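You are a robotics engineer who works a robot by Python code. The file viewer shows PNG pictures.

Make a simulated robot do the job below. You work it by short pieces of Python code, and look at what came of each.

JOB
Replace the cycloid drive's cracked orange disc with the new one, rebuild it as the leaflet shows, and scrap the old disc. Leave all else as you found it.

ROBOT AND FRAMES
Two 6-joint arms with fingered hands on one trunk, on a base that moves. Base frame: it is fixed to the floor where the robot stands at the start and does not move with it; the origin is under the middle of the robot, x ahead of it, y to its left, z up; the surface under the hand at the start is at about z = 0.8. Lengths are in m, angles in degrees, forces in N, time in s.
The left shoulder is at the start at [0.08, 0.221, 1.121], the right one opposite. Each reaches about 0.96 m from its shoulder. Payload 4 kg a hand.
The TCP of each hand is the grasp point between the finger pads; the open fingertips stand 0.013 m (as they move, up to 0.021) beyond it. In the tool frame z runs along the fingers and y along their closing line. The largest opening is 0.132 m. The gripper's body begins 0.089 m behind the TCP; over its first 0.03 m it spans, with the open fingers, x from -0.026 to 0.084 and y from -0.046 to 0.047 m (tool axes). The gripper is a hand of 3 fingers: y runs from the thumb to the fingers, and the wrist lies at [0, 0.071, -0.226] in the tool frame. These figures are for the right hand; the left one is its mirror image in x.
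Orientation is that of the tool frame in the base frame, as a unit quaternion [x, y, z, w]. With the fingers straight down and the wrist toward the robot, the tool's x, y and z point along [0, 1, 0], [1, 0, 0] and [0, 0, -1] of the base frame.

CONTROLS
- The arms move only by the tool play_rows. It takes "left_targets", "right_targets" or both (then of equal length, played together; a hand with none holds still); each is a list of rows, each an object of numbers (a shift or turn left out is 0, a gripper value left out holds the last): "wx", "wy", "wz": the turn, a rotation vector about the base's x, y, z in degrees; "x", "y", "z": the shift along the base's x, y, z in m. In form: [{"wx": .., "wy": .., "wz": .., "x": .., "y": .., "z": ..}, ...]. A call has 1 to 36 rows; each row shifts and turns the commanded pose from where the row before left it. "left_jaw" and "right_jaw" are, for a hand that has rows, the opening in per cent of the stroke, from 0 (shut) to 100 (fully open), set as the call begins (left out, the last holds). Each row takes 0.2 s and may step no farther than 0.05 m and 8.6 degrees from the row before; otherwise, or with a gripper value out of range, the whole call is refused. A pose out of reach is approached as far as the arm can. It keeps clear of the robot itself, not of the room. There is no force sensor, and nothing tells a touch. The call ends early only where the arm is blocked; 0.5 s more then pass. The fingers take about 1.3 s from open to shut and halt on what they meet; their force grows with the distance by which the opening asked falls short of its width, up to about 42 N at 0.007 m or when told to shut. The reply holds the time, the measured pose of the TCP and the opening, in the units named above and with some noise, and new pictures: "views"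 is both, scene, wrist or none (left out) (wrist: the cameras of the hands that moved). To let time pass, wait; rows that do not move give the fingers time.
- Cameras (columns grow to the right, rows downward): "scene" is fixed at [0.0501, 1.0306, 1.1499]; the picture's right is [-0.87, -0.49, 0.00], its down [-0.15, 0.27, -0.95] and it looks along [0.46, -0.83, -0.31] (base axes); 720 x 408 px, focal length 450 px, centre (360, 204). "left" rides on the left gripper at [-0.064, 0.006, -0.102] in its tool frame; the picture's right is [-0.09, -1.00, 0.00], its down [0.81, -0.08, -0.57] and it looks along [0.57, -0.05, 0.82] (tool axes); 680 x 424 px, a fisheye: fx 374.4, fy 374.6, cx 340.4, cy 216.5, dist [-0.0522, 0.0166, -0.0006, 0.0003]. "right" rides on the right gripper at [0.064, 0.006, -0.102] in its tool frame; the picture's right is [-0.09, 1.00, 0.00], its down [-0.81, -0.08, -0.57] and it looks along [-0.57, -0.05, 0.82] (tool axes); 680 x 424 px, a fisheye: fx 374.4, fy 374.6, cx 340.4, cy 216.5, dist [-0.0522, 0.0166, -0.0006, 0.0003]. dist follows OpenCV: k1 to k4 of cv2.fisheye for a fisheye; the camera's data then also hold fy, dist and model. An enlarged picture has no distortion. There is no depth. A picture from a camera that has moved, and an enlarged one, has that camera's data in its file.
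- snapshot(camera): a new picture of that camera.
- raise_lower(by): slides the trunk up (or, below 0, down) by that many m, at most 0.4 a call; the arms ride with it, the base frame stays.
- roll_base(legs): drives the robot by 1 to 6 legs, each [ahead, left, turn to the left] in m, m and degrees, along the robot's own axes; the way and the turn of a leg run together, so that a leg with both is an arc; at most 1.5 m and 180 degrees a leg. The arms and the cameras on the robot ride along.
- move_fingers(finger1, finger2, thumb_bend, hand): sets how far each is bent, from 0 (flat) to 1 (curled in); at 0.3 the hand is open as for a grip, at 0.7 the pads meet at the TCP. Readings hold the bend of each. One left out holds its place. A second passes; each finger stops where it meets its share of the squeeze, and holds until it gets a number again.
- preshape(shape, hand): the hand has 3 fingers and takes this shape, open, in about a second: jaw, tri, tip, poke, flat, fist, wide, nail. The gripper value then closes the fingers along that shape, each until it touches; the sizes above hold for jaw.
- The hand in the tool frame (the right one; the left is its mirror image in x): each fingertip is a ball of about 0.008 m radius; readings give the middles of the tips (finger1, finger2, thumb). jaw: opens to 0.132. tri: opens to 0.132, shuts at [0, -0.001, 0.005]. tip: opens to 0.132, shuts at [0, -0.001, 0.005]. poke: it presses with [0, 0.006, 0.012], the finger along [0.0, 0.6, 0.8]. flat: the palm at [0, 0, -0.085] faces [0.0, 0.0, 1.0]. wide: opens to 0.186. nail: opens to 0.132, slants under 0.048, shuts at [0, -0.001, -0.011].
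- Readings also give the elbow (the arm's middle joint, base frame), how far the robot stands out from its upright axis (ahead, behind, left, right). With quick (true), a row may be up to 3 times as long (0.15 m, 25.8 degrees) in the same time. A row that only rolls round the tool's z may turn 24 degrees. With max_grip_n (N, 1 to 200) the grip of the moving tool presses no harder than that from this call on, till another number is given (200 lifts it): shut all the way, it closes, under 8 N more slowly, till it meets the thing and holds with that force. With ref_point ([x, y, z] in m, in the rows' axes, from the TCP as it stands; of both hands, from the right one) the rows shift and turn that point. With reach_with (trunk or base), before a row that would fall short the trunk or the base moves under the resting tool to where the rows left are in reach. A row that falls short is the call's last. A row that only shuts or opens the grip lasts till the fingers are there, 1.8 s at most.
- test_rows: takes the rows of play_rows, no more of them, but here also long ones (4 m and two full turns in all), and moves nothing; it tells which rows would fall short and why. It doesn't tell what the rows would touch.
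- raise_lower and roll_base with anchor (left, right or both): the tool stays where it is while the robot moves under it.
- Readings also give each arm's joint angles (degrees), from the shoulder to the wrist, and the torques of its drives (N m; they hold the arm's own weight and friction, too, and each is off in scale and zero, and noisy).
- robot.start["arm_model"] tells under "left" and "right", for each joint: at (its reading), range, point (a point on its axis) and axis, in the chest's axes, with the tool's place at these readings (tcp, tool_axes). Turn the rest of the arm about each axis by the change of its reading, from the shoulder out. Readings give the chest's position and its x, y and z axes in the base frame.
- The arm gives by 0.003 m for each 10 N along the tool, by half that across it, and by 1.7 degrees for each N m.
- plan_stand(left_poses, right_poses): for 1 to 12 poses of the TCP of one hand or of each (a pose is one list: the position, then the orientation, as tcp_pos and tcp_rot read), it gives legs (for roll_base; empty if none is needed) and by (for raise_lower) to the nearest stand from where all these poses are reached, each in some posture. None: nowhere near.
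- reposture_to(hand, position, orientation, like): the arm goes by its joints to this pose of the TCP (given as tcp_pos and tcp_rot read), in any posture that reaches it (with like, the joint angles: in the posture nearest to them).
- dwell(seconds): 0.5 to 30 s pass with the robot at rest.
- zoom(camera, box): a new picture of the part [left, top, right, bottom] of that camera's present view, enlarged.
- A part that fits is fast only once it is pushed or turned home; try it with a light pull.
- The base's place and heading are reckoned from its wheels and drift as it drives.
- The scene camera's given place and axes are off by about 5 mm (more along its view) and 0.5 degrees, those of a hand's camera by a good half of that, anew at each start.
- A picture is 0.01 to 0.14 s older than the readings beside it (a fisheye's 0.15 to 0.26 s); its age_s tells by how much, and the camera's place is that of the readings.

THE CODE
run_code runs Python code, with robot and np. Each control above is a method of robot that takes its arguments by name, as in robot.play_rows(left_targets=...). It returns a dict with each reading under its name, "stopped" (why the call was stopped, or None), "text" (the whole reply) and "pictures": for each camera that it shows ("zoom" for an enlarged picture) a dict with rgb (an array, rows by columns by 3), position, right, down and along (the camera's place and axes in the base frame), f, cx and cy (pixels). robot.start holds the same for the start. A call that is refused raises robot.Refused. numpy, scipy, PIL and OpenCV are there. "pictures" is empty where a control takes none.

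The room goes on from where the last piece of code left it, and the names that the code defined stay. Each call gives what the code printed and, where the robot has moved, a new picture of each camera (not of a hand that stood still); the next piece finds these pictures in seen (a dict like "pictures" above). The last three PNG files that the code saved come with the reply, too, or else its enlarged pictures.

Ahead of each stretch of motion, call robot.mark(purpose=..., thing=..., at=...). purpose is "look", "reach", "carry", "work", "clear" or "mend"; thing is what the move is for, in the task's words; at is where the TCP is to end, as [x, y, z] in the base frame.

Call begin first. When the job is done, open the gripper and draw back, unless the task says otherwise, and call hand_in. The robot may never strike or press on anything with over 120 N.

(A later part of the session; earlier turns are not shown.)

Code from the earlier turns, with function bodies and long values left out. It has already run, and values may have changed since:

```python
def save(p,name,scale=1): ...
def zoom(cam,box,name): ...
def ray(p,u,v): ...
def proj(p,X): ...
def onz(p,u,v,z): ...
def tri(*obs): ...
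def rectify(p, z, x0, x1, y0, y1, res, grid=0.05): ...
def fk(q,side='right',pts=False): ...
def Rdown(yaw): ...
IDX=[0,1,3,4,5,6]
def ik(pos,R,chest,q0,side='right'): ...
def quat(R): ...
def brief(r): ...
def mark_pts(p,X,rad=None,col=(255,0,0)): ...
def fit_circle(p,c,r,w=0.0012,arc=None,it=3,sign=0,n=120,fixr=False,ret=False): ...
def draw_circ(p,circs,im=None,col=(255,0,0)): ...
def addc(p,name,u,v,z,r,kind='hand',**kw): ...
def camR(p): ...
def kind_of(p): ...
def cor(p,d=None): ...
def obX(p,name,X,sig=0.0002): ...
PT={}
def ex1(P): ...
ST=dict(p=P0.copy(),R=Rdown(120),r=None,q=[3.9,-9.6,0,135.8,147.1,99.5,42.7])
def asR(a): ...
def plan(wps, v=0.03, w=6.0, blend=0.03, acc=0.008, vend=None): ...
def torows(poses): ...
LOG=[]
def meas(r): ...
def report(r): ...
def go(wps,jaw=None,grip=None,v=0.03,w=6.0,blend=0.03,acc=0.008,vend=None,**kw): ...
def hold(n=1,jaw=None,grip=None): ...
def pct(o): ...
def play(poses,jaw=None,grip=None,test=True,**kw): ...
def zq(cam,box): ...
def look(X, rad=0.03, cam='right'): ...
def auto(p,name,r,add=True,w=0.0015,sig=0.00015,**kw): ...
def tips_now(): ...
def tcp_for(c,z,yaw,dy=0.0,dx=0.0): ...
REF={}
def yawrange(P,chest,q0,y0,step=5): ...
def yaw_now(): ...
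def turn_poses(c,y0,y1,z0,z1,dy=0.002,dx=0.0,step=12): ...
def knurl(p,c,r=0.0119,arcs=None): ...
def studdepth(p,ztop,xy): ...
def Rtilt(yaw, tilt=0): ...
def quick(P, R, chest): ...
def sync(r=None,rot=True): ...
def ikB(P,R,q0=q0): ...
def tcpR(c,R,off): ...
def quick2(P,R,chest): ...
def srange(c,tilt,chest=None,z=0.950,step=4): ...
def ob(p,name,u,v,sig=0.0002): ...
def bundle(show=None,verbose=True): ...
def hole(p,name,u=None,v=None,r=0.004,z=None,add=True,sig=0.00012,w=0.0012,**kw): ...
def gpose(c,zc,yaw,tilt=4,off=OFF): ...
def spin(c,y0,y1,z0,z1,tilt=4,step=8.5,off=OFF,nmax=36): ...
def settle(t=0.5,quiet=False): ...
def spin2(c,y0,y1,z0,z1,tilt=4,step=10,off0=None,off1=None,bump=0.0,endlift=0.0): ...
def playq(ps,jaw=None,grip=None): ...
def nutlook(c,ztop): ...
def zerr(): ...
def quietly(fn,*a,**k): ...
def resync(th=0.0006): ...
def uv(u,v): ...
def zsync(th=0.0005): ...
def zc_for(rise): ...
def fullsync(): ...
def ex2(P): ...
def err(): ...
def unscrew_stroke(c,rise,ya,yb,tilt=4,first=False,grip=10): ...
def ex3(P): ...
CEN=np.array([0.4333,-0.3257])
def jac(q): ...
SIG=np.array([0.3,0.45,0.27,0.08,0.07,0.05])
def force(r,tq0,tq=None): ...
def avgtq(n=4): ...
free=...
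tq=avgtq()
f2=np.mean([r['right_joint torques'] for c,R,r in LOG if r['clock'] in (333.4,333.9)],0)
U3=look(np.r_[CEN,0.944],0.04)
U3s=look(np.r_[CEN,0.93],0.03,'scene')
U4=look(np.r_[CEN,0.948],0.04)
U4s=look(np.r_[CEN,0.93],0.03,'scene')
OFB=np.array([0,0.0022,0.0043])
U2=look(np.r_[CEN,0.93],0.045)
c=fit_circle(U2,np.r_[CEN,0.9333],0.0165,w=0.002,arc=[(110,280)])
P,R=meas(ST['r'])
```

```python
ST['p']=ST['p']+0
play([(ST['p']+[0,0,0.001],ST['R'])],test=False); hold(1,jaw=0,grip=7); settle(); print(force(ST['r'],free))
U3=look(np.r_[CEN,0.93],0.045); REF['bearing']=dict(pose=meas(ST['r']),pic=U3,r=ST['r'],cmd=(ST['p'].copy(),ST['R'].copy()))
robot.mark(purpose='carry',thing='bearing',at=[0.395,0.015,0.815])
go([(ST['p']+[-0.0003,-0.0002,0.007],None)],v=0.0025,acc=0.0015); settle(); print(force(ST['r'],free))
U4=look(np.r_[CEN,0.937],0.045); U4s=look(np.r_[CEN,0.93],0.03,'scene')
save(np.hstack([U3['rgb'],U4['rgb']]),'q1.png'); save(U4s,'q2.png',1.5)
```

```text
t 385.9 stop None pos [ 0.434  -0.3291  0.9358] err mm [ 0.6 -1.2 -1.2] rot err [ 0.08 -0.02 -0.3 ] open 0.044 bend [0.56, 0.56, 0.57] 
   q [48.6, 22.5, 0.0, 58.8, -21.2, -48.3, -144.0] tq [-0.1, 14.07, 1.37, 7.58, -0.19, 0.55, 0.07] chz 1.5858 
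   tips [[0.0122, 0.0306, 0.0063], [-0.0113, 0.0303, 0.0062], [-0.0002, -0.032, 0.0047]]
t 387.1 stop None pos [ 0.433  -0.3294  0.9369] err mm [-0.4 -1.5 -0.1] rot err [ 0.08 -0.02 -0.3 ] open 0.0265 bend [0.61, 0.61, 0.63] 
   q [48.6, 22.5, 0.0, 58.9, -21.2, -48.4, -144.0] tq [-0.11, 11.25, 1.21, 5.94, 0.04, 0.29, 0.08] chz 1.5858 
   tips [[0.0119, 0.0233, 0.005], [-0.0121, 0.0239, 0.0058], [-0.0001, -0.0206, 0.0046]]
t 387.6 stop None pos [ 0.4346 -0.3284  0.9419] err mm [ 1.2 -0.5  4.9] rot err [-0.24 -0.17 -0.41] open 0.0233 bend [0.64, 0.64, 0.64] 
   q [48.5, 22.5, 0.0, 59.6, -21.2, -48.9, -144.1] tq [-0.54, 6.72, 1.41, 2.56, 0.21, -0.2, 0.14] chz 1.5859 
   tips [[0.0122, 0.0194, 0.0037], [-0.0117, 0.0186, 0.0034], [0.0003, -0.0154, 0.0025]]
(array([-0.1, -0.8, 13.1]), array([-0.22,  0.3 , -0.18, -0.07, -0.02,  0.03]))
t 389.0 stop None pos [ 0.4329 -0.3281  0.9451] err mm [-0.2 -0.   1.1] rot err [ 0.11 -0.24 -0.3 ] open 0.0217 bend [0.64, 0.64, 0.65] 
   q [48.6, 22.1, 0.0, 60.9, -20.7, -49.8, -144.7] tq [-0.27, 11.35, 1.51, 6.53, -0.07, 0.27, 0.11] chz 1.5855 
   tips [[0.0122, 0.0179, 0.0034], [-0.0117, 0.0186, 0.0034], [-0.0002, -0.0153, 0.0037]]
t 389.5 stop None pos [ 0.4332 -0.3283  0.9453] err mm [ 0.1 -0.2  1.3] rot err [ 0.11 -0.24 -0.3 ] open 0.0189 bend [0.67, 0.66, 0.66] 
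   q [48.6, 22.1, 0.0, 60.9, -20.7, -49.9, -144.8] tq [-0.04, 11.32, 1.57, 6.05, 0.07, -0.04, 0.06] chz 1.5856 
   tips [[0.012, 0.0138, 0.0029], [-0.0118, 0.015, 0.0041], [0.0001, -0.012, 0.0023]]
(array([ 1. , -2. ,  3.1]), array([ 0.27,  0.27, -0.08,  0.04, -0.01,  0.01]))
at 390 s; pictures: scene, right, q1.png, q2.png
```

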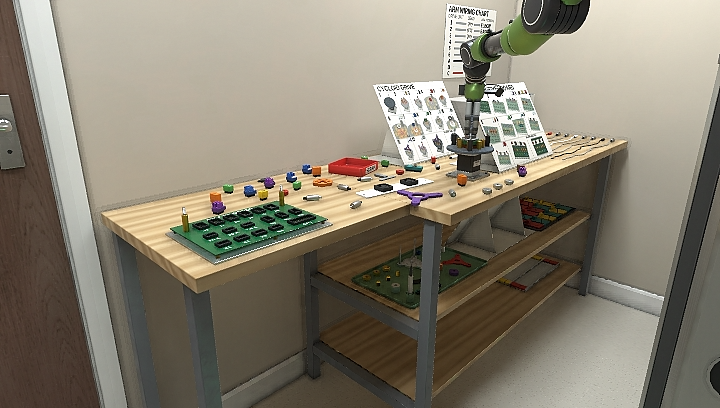

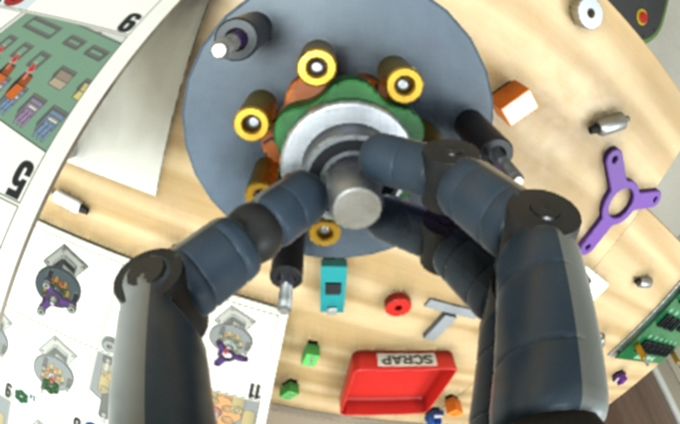

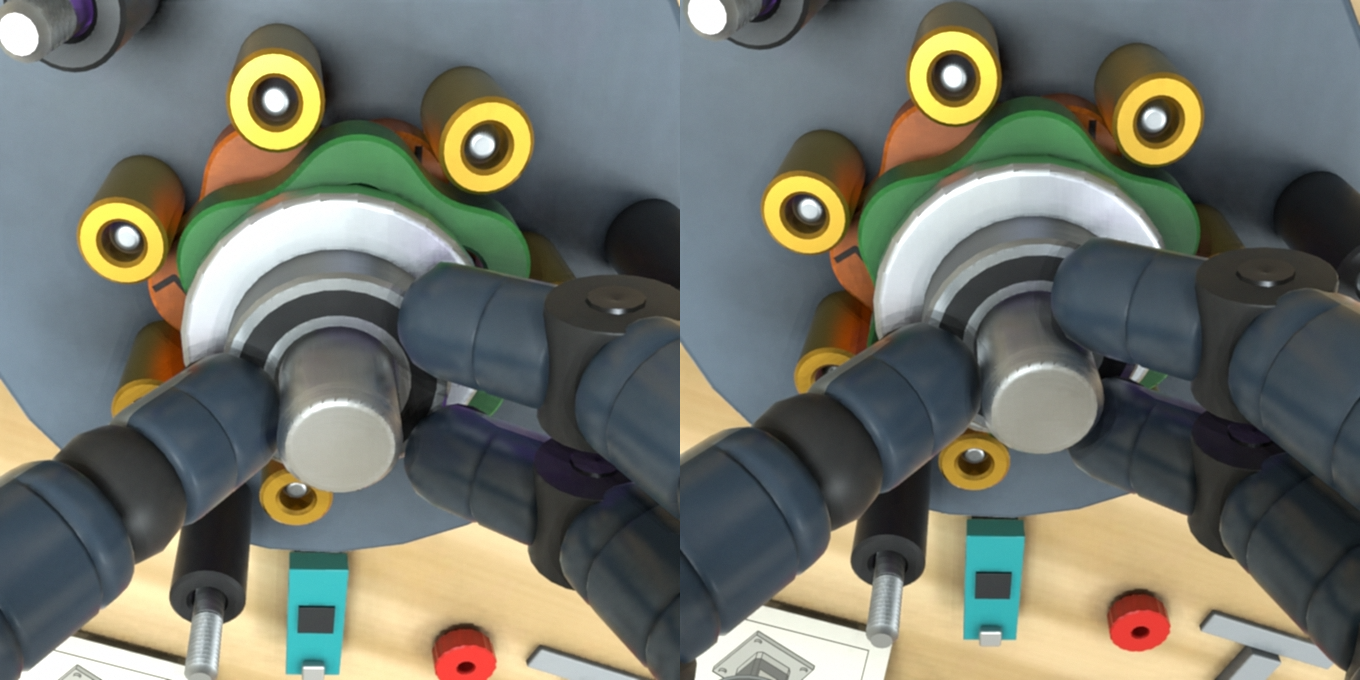

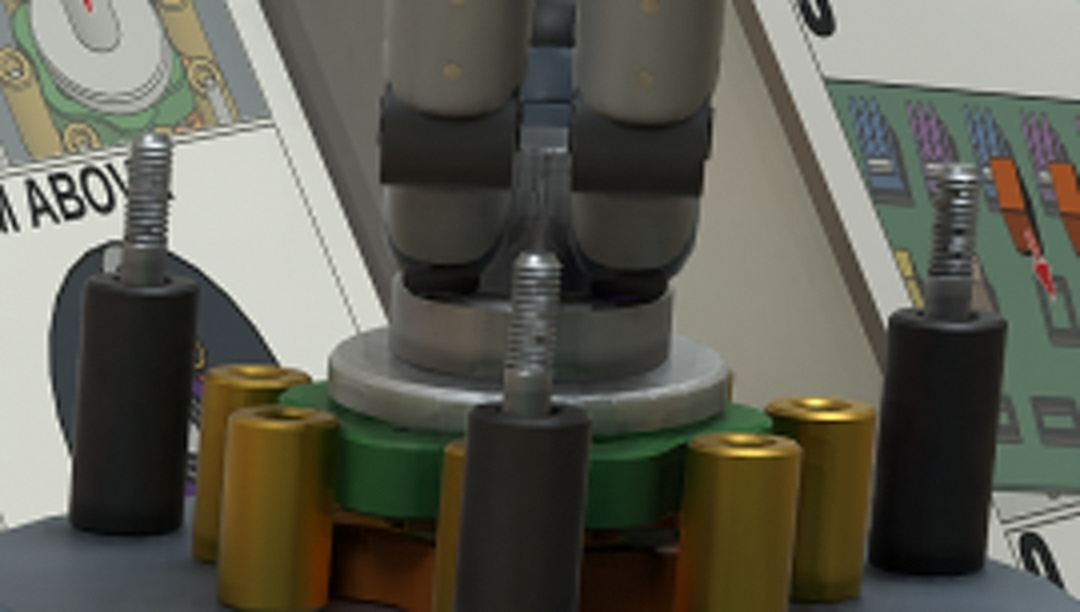

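```python
robot.mark(purpose='mend',thing='bearing: change to the nail pinch',at=[CEN[0],CEN[1],0.975])
hold(1,jaw=pct(0.046))
go([(np.r_[ST['p'][:2],0.978],Rdown(105))],v=0.012,acc=0.005)
r=robot.preshape(shape='nail',hand='right'); report(r)
hold(1,jaw=pct(0.044)); settle()
W1=look(ST['p']+[0,0,0.012],0.055); W1s=look(ST['p'],0.03,'scene')
save(mark_pts(W1,tips_now(),0.008),'q1.png',1.5); save(mark_pts(W1s,tips_now(),0.008),'q2.png',1.5)
```

```text
t 390.8 stop None pos [ 0.4335 -0.3287  0.943 ] err mm [ 0.4 -0.6 -1. ] rot err [ 0.1  -0.13 -0.41] open 0.0468 bend [0.56, 0.56, 0.56] 
   q [48.6, 22.0, 0.0, 60.8, -20.7, -49.8, -144.7] tq [-0.12, 14.43, 1.58, 7.83, -0.21, 0.62, 0.11] chz 1.5856 
   tips [[0.0119, 0.0309, 0.006], [-0.0118, 0.0324, 0.0047], [-0.0004, -0.0322, 0.0036]]
t 392.2 stop None pos [ 0.4329 -0.3288  0.9777] err mm [-0.2 -0.7 -0.3] rot err [ 0.24 -0.08 -0.41] open 0.0465 bend [0.56, 0.56, 0.56] 
   q [48.2, 19.6, 0.0, 69.9, -20.7, -54.5, -146.3] tq [0.16, 13.26, 1.68, 8.35, -0.19, 0.56, 0.03] chz 1.5856 
   tips [[0.0117, 0.0311, 0.0047], [-0.0118, 0.0313, 0.0053], [-0.0004, -0.0322, 0.0036]]
t 393.1 stop None pos [ 0.4328 -0.3288  0.9776] err mm [-0.3 -0.7 -0.4] rot err [ 0.24 -0.08 -0.41] open 0.1297 bend [0.31, 0.31, 0.31] 
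   q [48.2, 19.6, 0.0, 69.9, -20.6, -54.5, -146.3] tq [-0.16, 13.88, 1.53, 8.15, -0.24, 0.59, 0.11] chz 1.5856 
   tips [[0.0116, 0.0734, 0.0047], [-0.012, 0.0728, 0.0048], [-0.0003, -0.0737, 0.0035]]
t 395.3 stop None pos [ 0.4328 -0.3288  0.9776] err mm [-0.3 -0.7 -0.4] rot err [ 0.24 -0.08 -0.41] open 0.0433 bend [0.61, 0.61, 0.48] 
   q [48.2, 19.6, 0.0, 69.9, -20.6, -54.5, -146.3] tq [0.22, 13.47, 1.64, 8.18, -0.2, 0.6, 0.11] chz 1.5856 
   tips [[0.0116, 0.0293, -0.0107], [-0.012, 0.0302, -0.0112], [-0.0004, -0.031, -0.0124]]
t 395.8 stop None pos [ 0.4328 -0.3288  0.9776] err mm [-0.3 -0.7 -0.4] rot err [ 0.24 -0.08 -0.41] open 0.0445 bend [0.6, 0.61, 0.48] 
   q [48.2, 19.6, 0.0, 69.9, -20.6, -54.5, -146.3] tq [-0.09, 13.55, 1.45, 8.3, -0.2, 0.64, 0.05] chz 1.5856 
   tips [[0.0116, 0.0293, -0.0107], [-0.012, 0.0302, -0.0112], [-0.0004, -0.031, -0.0124]]
at 396 s; pictures: scene, right, q1.png, q2.png
```

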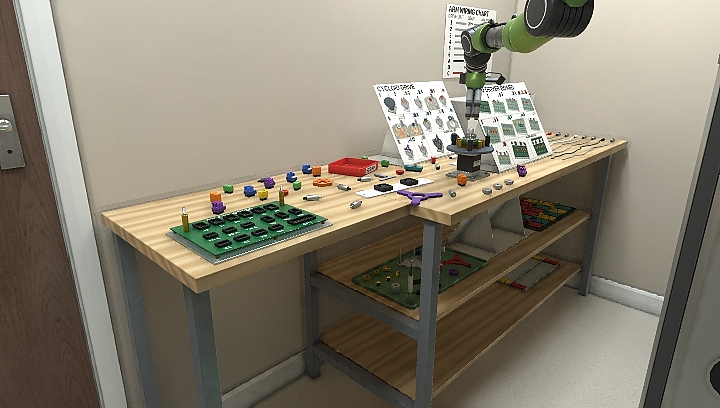

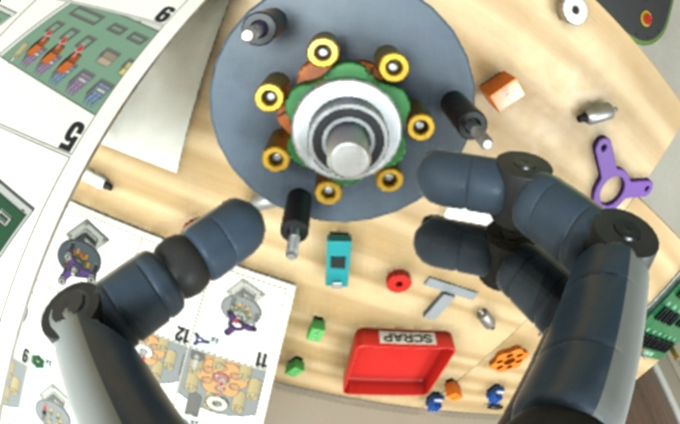

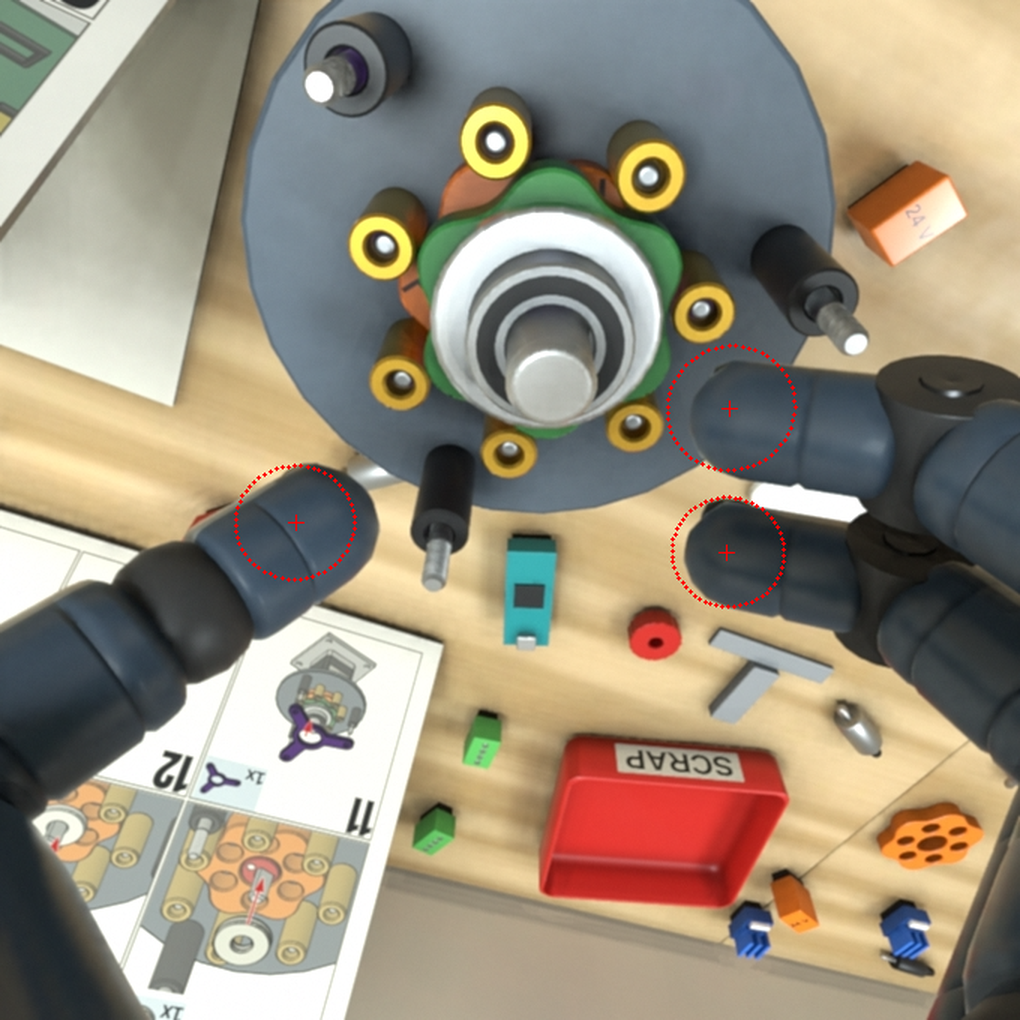

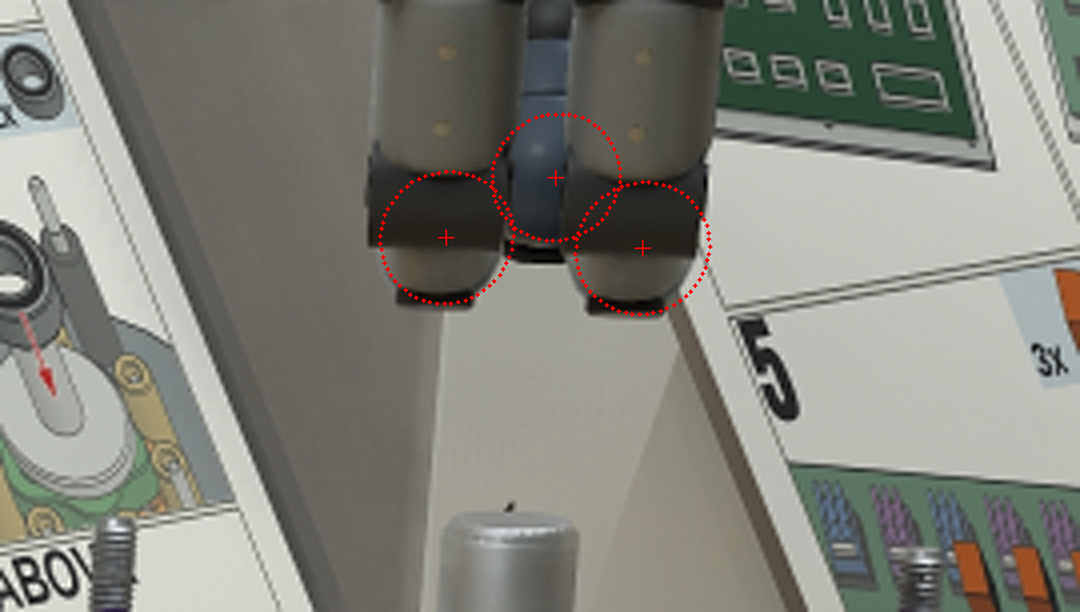

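```python
c=fit_circle(W1,np.r_[CEN,0.9333],0.015,w=0.0025,arc=[(110,280)]); print(c); print(fit_circle(W1,np.r_[CEN,0.9508],0.0074,w=0.002))
for k in ('r0','r1','r6'): print('  ',k,((fit_circle(W1,PT[k],0.0039,w=0.002,it=5,sign=1)[0]-PT[k])*1e3).round(2))
OFN=np.array([0,0.002,-0.0025])   # nail shape: point between the nails' undersides
robot.mark(purpose='reach',thing='bearing',at=[CEN[0],CEN[1],0.921])
go([gpose(CEN,0.9385,73,0,OFN)],jaw=pct(0.039),v=0.012,w=6,acc=0.004,vend=0.003); settle()
free2=avgtq(2); print(free2)
U2=look(np.r_[CEN,0.935],0.05); c=fit_circle(U2,np.r_[CEN,0.9333],0.015,w=0.0025,arc=[(80,250)]); P,R=meas(ST['r']); print(c,'in tool',R.T@(c[0]-P),ST['r']['right_fingertips'])
save(draw_circ(U2,[c[:2]],mark_pts(U2,tips_now(),0.008)),'q1.png',1.5); p=look(np.r_[CEN,0.94],0.03,'scene'); save(mark_pts(p,tips_now(),0.008),'q2.png',1.5)
```

```text
(array([ 0.428 , -0.3273,  0.9333]), np.float64(0.011945393602406987), 0.5892857142857143)
(array([ 0.4342, -0.3228,  0.9508]), np.float64(0.007861270265682573), 0.6333333333333333)
   r0 [0.19 1.17 0.  ]
   r1 [0.26 1.16 0.  ]
   r6 [0.35 0.93 0.  ]
t 398.0 stop None pos [ 0.433  -0.3288  0.934 ] err mm [ 0.3 -1.2 -2. ] rot err [-0.15 -0.21 -0.36] open 0.0389 bend [0.62, 0.63, 0.48] 
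   q [45.1, 26.7, 0.0, 51.7, -39.4, -62.9, -104.3] tq [0.55, 15.75, 1.22, 7.52, -0.5, 0.23, 0.08] chz 1.5857 
   tips [[0.0125, 0.0279, -0.01], [-0.0125, 0.0273, -0.0111], [0.0012, -0.0278, -0.0119]]
t 398.5 stop None pos [ 0.4328 -0.3287  0.9339] err mm [ 0.1 -1.1 -2.1] rot err [-0.13 -0.1  -0.25] open 0.0389 bend [0.62, 0.63, 0.48] 
   q [45.1, 26.7, 0.0, 51.7, -39.4, -62.9, -104.4] tq [0.19, 14.67, 1.38, 7.43, -0.43, 0.35, 0.02] chz 1.5857 
   tips [[0.0125, 0.0279, -0.01], [-0.0125, 0.0273, -0.0111], [0.0012, -0.0278, -0.0119]]
[ 0.05  14.785  1.47   7.855 -0.4    0.295  0.055]
(array([ 0.4339, -0.3239,  0.9333]), np.float64(0.015111354304032923), 1.0) in tool [0.0003 0.0049 0.0004] [[0.0125, 0.0279, -0.01], [-0.0125, 0.0273, -0.0111], [0.0012, -0.0278, -0.0119]]
at 399 s; pictures: scene, right, q1.png, q2.png
```

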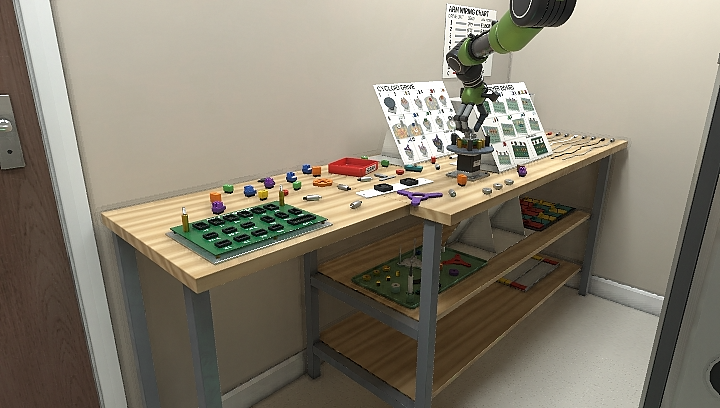

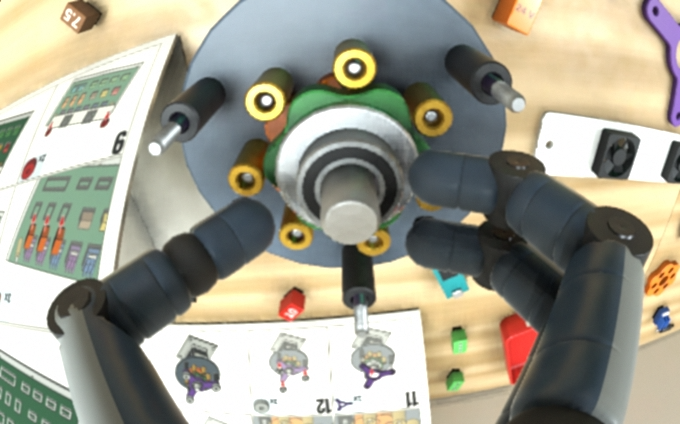

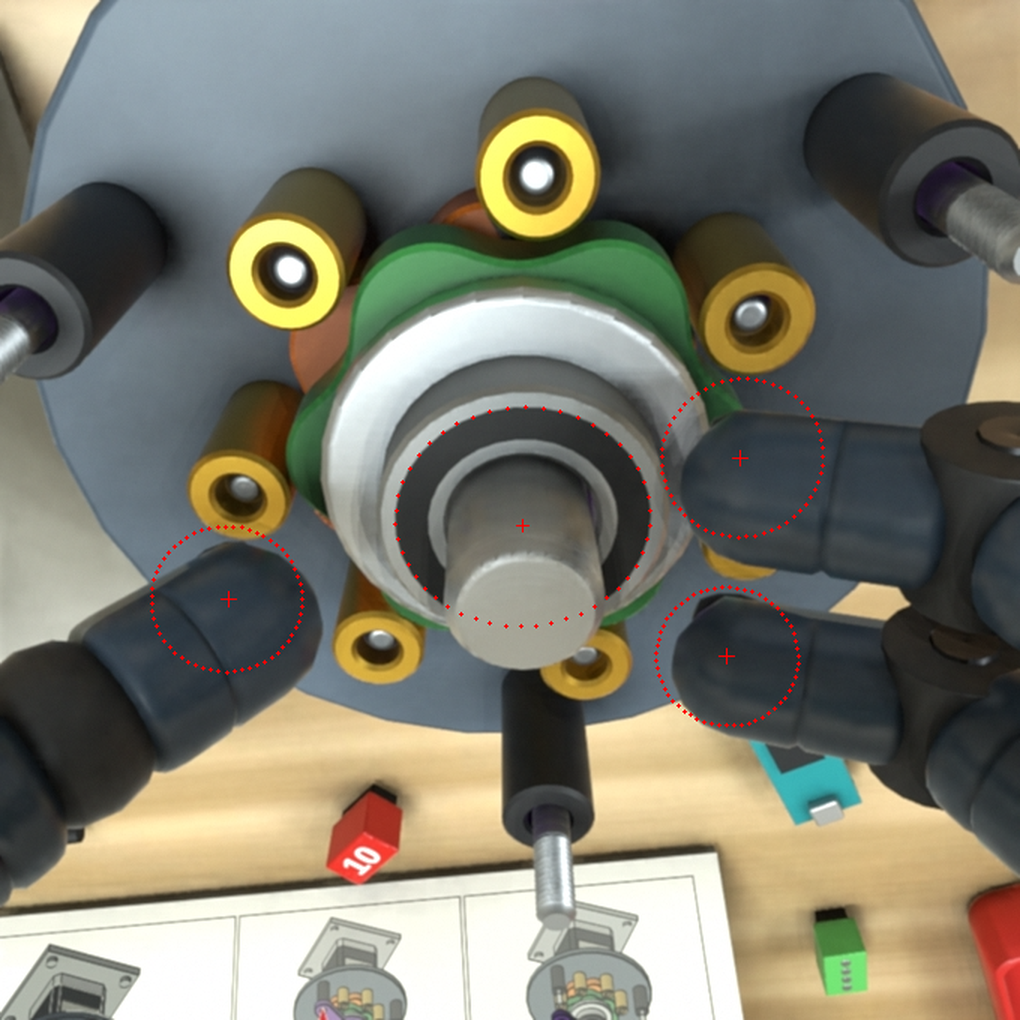

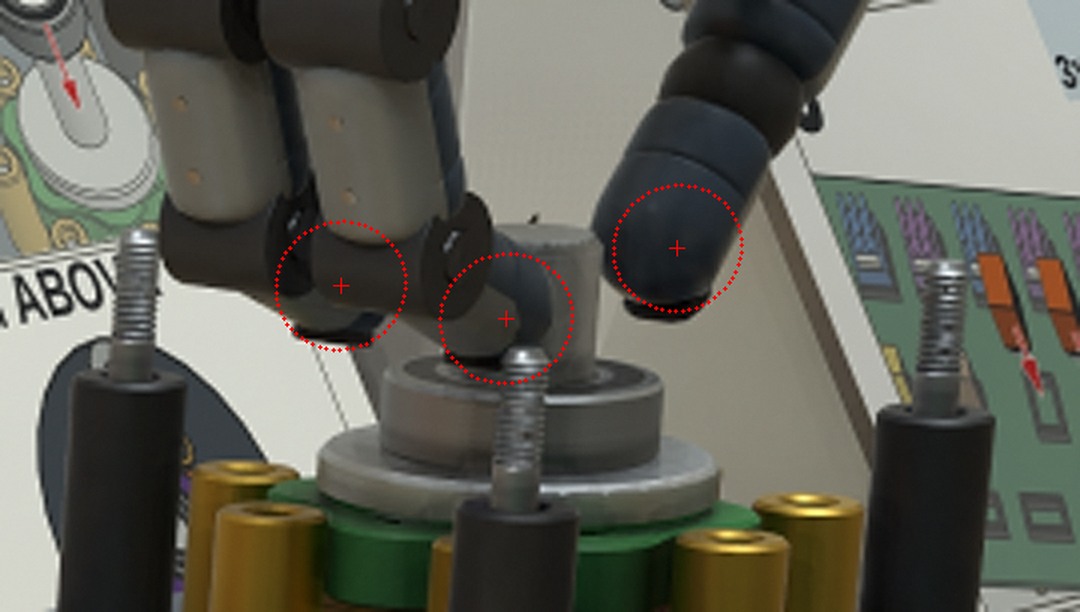

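```python
P,R=meas(ST['r']); d=R@np.array([0.0003,0.0012,0]); d[2]=0.9208-P[2]
go([(ST['p']+d,None)],v=0.005,acc=0.002); settle(); print(force(ST['r'],free2))
U2=look(np.r_[CEN,0.93],0.045); c=fit_circle(U2,np.r_[CEN,0.9333],0.015,w=0.0025,arc=[(80,250)]); P,R=meas(ST['r']); print(c,'in tool',R.T@(c[0]-P))
save(U2,'q1.png',1.5); p=look(np.r_[CEN,0.93],0.025,'scene'); save(p,'q2.png',1.5)
```

```text
t 400.7 stop None pos [ 0.4325 -0.3262  0.9221] err mm [-0.3  0.2 -1. ] rot err [-0.02 -0.11 -0.25] open 0.0389 bend [0.62, 0.63, 0.48] 
   q [45.0, 27.4, 0.0, 48.3, -40.3, -60.9, -102.4] tq [0.68, 15.61, 1.31, 7.37, -0.52, 0.34, 0.1] chz 1.5857 
   tips [[0.0125, 0.0279, -0.01], [-0.0125, 0.0273, -0.0111], [0.0012, -0.0278, -0.0119]]
t 401.2 stop None pos [ 0.4324 -0.3263  0.9222] err mm [-0.4  0.1 -0.9] rot err [-0.13 -0.1  -0.25] open 0.0389 bend [0.62, 0.63, 0.48] 
   q [45.0, 27.4, 0.0, 48.3, -40.3, -60.9, -102.4] tq [0.23, 15.21, 1.51, 7.61, -0.39, 0.3, 0.04] chz 1.5857 
   tips [[0.0125, 0.0279, -0.01], [-0.0125, 0.0273, -0.0111], [0.0012, -0.0278, -0.0119]]
(array([0. , 0.1, 0.1]), array([ 0.11,  0.47, -0.21,  0.03,  0.  , -0.01]))
(array([ 0.4307, -0.3242,  0.9333]), np.float64(0.012590124197920327), 0.6785714285714286) in tool [ 0.0023  0.0014 -0.0111]
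at 401 s; pictures: scene, right, q1.png, q2.png
```

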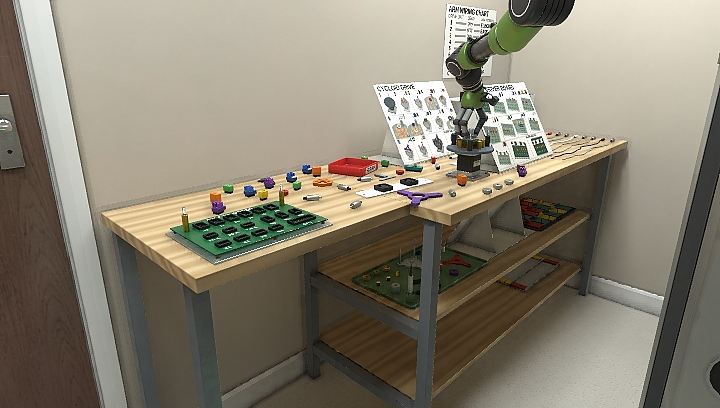

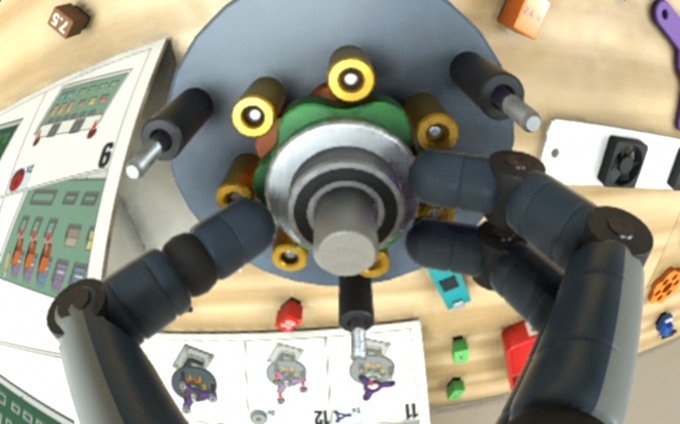

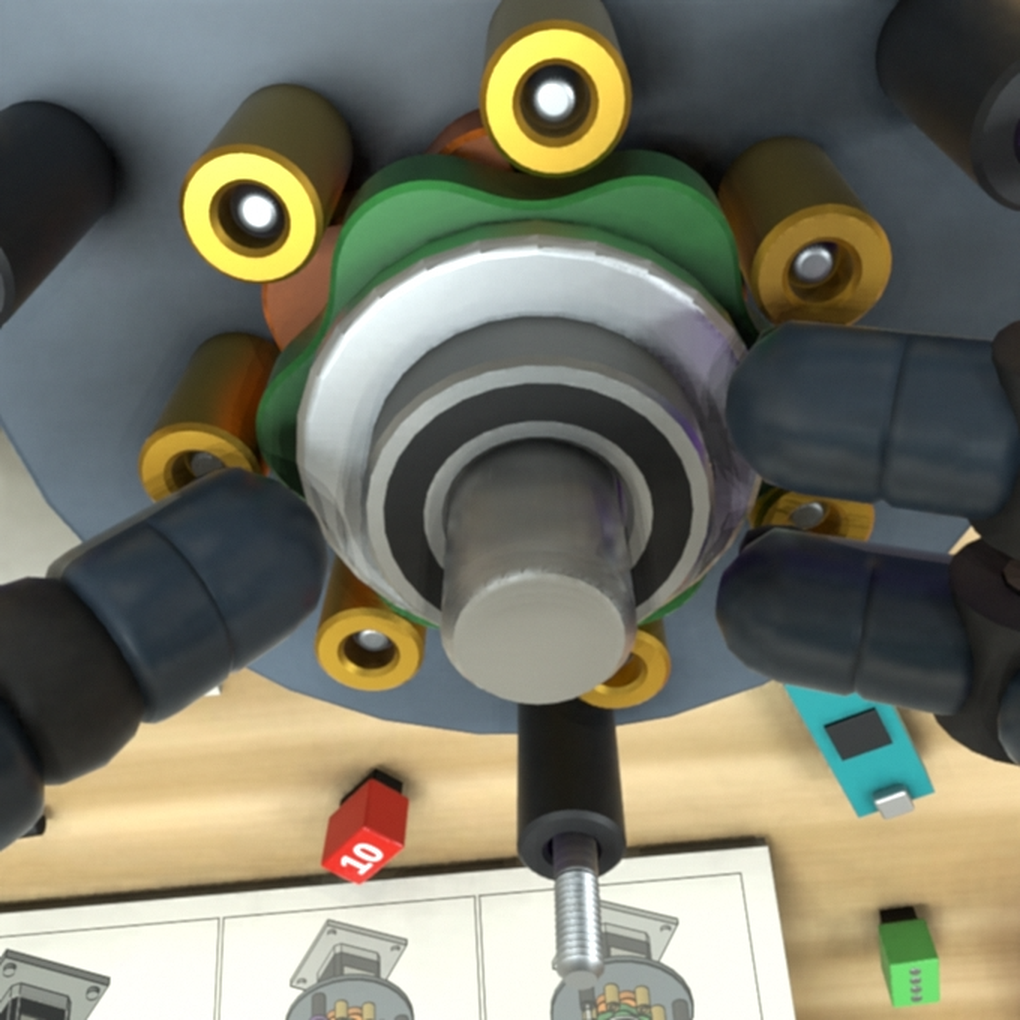

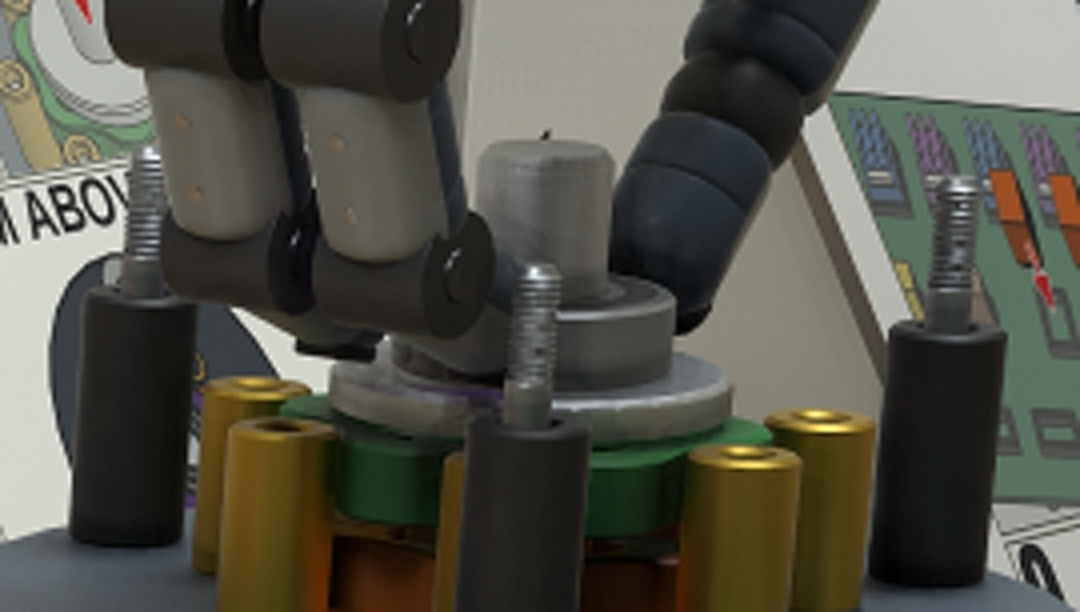

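```python
go([(ST['p']-[0,0,0.0025],None)],v=0.002,acc=0.002); settle(); print(force(ST['r'],free2))
p0=look(np.r_[CEN,0.93],0.025,'scene')
hold(1,jaw=pct(0.02),grip=5); settle(); print(force(ST['r'],free2))
U3=look(np.r_[CEN,0.93],0.045); p=look(np.r_[CEN,0.93],0.025,'scene')
save(U3,'q1.png'); save(np.hstack([p0['rgb'],p['rgb']]),'q2.png')
```

```text
t 401.9 stop None pos [ 0.4325 -0.326   0.9197] err mm [-0.3  0.4 -0.9] rot err [-0.02 -0.11 -0.25] open 0.0389 bend [0.62, 0.63, 0.48] 
   q [45.0, 27.5, 0.0, 47.8, -40.4, -60.6, -102.0] tq [0.21, 15.81, 1.34, 7.15, -0.49, 0.39, 0.12] chz 1.5857 
   tips [[0.0125, 0.0279, -0.01], [-0.0125, 0.0273, -0.0111], [0.0012, -0.0278, -0.0119]]
t 402.4 stop None pos [ 0.4325 -0.3261  0.9197] err mm [-0.3  0.3 -0.9] rot err [-0.13 -0.1  -0.25] open 0.0389 bend [0.62, 0.63, 0.48] 
   q [45.0, 27.5, 0.0, 47.8, -40.4, -60.6, -102.0] tq [0.04, 14.71, 1.36, 7.27, -0.41, 0.3, 0.13] chz 1.5857 
   tips [[0.0125, 0.0279, -0.01], [-0.0125, 0.0273, -0.0111], [0.0012, -0.0278, -0.0119]]
(array([-0.1,  0.4,  1.3]), array([-0.11,  0.39, -0.26, -0.03, -0.04,  0.05]))
t 403.8 stop None pos [ 0.4329 -0.3261  0.9213] err mm [0.1 0.3 0.7] rot err [-0.13 -0.1  -0.25] open 0.0258 bend [0.69, 0.69, 0.48] 
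   q [44.9, 27.5, 0.0, 48.0, -40.5, -60.7, -102.1] tq [-0.06, 13.28, 1.15, 6.46, -0.29, 0.21, 0.1] chz 1.5856 
   tips [[0.0116, 0.0189, -0.0116], [-0.0123, 0.0189, -0.011], [-0.0002, -0.0211, -0.0136]]
t 404.4 stop None pos [ 0.433  -0.3259  0.9211] err mm [0.2 0.5 0.5] rot err [-0.13 -0.1  -0.25] open 0.0251 bend [0.69, 0.69, 0.48] 
   q [44.9, 27.5, 0.0, 48.0, -40.4, -60.7, -102.1] tq [-0.05, 12.6, 1.51, 6.1, -0.34, 0.15, 0.08] chz 1.5856 
   tips [[0.0116, 0.0189, -0.0116], [-0.0123, 0.0189, -0.011], [-0.0002, -0.0211, -0.0136]]
(array([0.4, 0.3, 4.2]), array([-0.38,  0.19, -0.25, -0.09, -0.04,  0.05]))
at 404 s; pictures: scene, right, q1.png, q2.png
```

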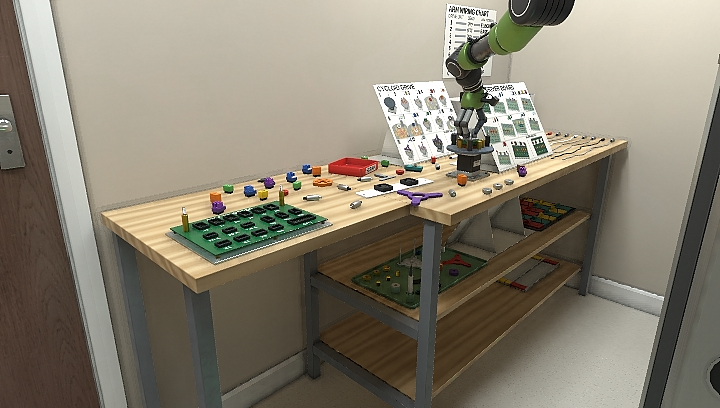

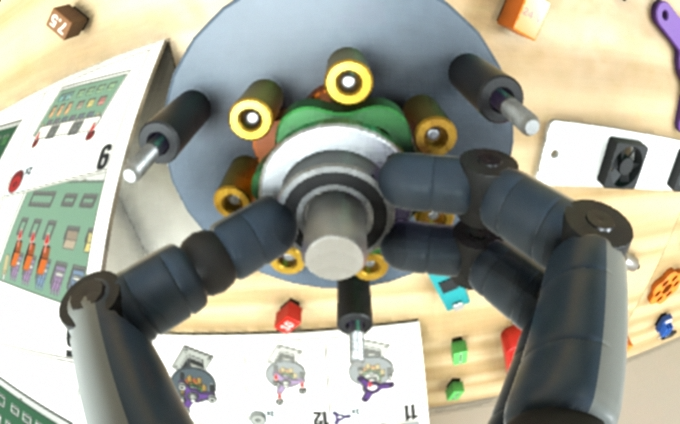

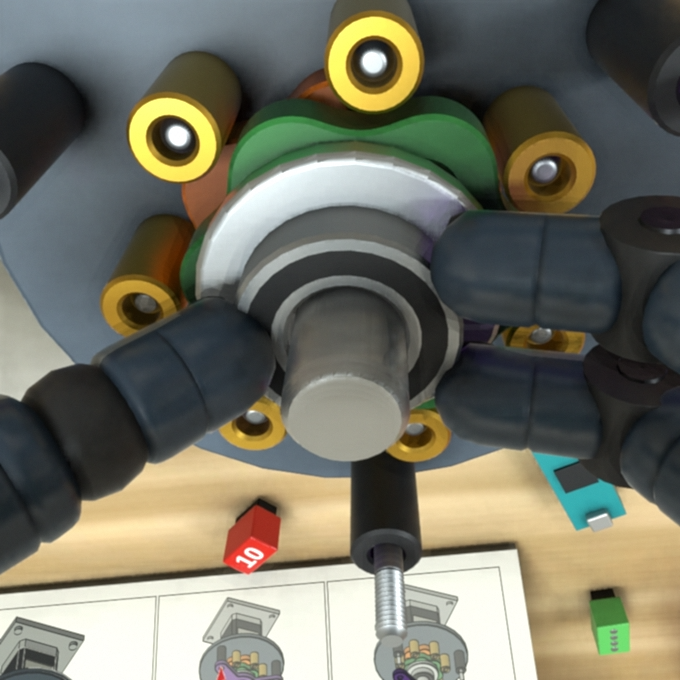

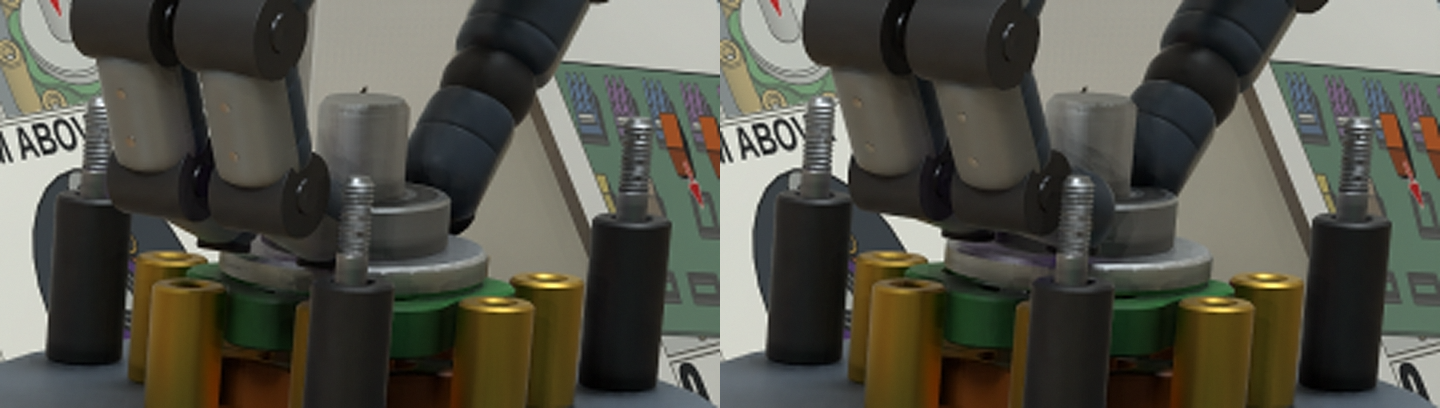

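```python
robot.mark(purpose='carry',thing='bearing',at=[0.395,0.015,0.80])
go([(ST['p']+[0,0,0.006],None)],v=0.002,acc=0.002); settle(); print(force(ST['r'],free2))
U4=look(np.r_[CEN,0.935],0.045); p=look(np.r_[CEN,0.93],0.025,'scene')
save(U4,'q1.png'); save(p,'q2.png',1.5)
```

```text
t 405.6 stop None pos [ 0.4325 -0.326   0.9248] err mm [-0.3  0.4 -1.8] rot err [-0.13 -0.1  -0.25] open 0.0237 bend [0.69, 0.69, 0.48] 
   q [45.0, 27.1, 0.0, 49.2, -40.1, -61.4, -102.8] tq [0.36, 15.35, 1.3, 7.78, -0.53, 0.38, 0.08] chz 1.5857 
   tips [[0.0116, 0.0189, -0.0116], [-0.0123, 0.0189, -0.011], [-0.0002, -0.0211, -0.0136]]
t 406.2 stop None pos [ 0.4327 -0.3262  0.9248] err mm [-0.1  0.2 -1.8] rot err [-0.13 -0.1  -0.25] open 0.0233 bend [0.69, 0.69, 0.48] 
   q [45.0, 27.2, 0.0, 49.2, -40.1, -61.4, -102.8] tq [0.06, 15.37, 1.46, 7.68, -0.45, 0.42, 0.08] chz 1.5857 
   tips [[0.0116, 0.0189, -0.0116], [-0.0123, 0.0189, -0.011], [-0.0002, -0.0211, -0.0136]]
(array([-0.3,  0.6,  0.4]), array([-0.09,  0.39, -0.25, -0.01,  0.01, -0.02]))
at 406 s; pictures: scene, right, q1.png, q2.png
```

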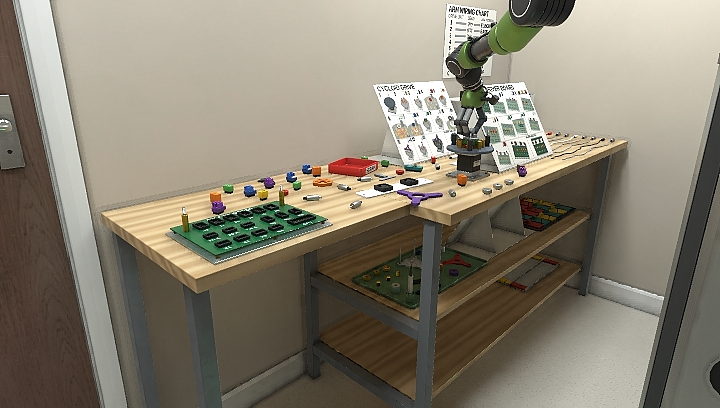

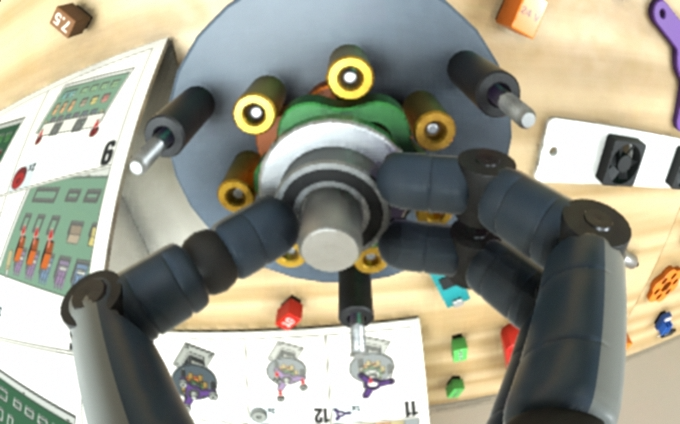

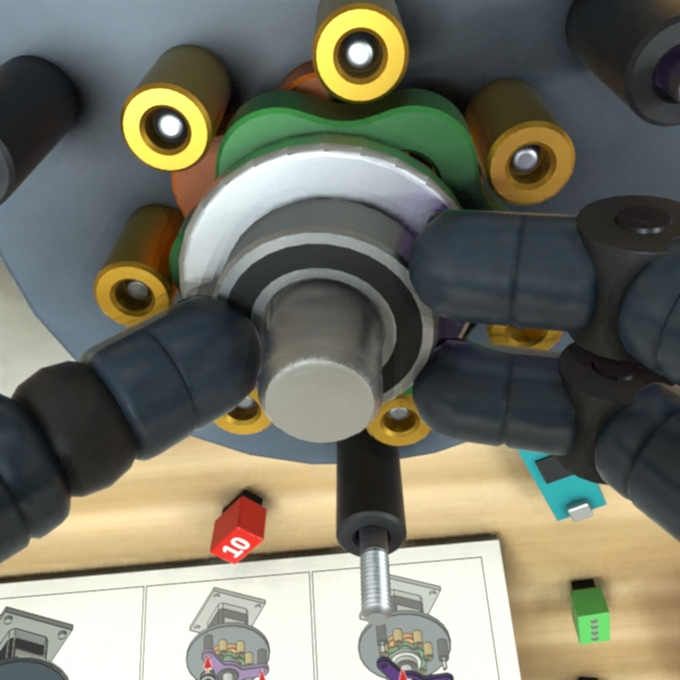

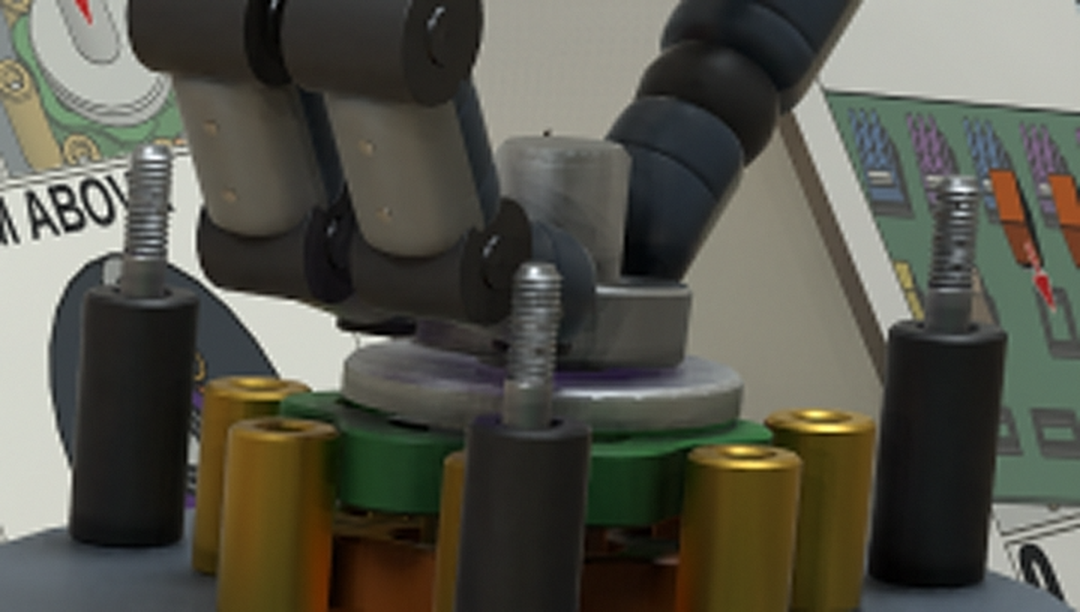

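```python
go([(ST['p']+[0,0,0.005],None)],v=0.002,acc=0.002); print(force(ST['r'],free2)); settle(); print(force(ST['r'],free2))
U4=look(np.r_[CEN,0.935],0.045); p=look(np.r_[CEN,0.93],0.025,'scene')
save(U4,'q1.png'); save(p,'q2.png',1.5)
```

```text
t 407.4 stop None pos [ 0.434  -0.3264  0.9304] err mm [ 1.2 -0.  -1.2] rot err [-0.13 -0.1  -0.25] open 0.0233 bend [0.69, 0.69, 0.48] 
   q [45.0, 26.6, 0.0, 51.1, -39.6, -62.4, -103.8] tq [0.46, 16.04, 1.36, 7.97, -0.46, 0.24, 0.04] chz 1.5857 
   tips [[0.0116, 0.0189, -0.0116], [-0.0123, 0.0189, -0.011], [-0.0002, -0.0211, -0.0136]]
(array([ 0.3, -0. , -1.2]), array([ 0.28,  0.69, -0.26,  0.06, -0.02,  0.01]))
t 407.9 stop None pos [ 0.434  -0.3265  0.9306] err mm [ 1.2 -0.1 -1. ] rot err [-0.13 -0.1  -0.25] open 0.0233 bend [0.69, 0.69, 0.48] 
   q [45.0, 26.6, 0.0, 51.1, -39.6, -62.4, -103.8] tq [-0.01, 15.73, 1.55, 7.97, -0.48, 0.35, 0.13] chz 1.5857 
   tips [[0.0116, 0.0189, -0.0116], [-0.0123, 0.0189, -0.011], [-0.0002, -0.0211, -0.0136]]
(array([-0.2,  0.3, -0.6]), array([-0.08,  0.36, -0.22, -0.03, -0.04,  0.04]))
at 408 s; pictures: scene, right, q1.png, q2.png
```

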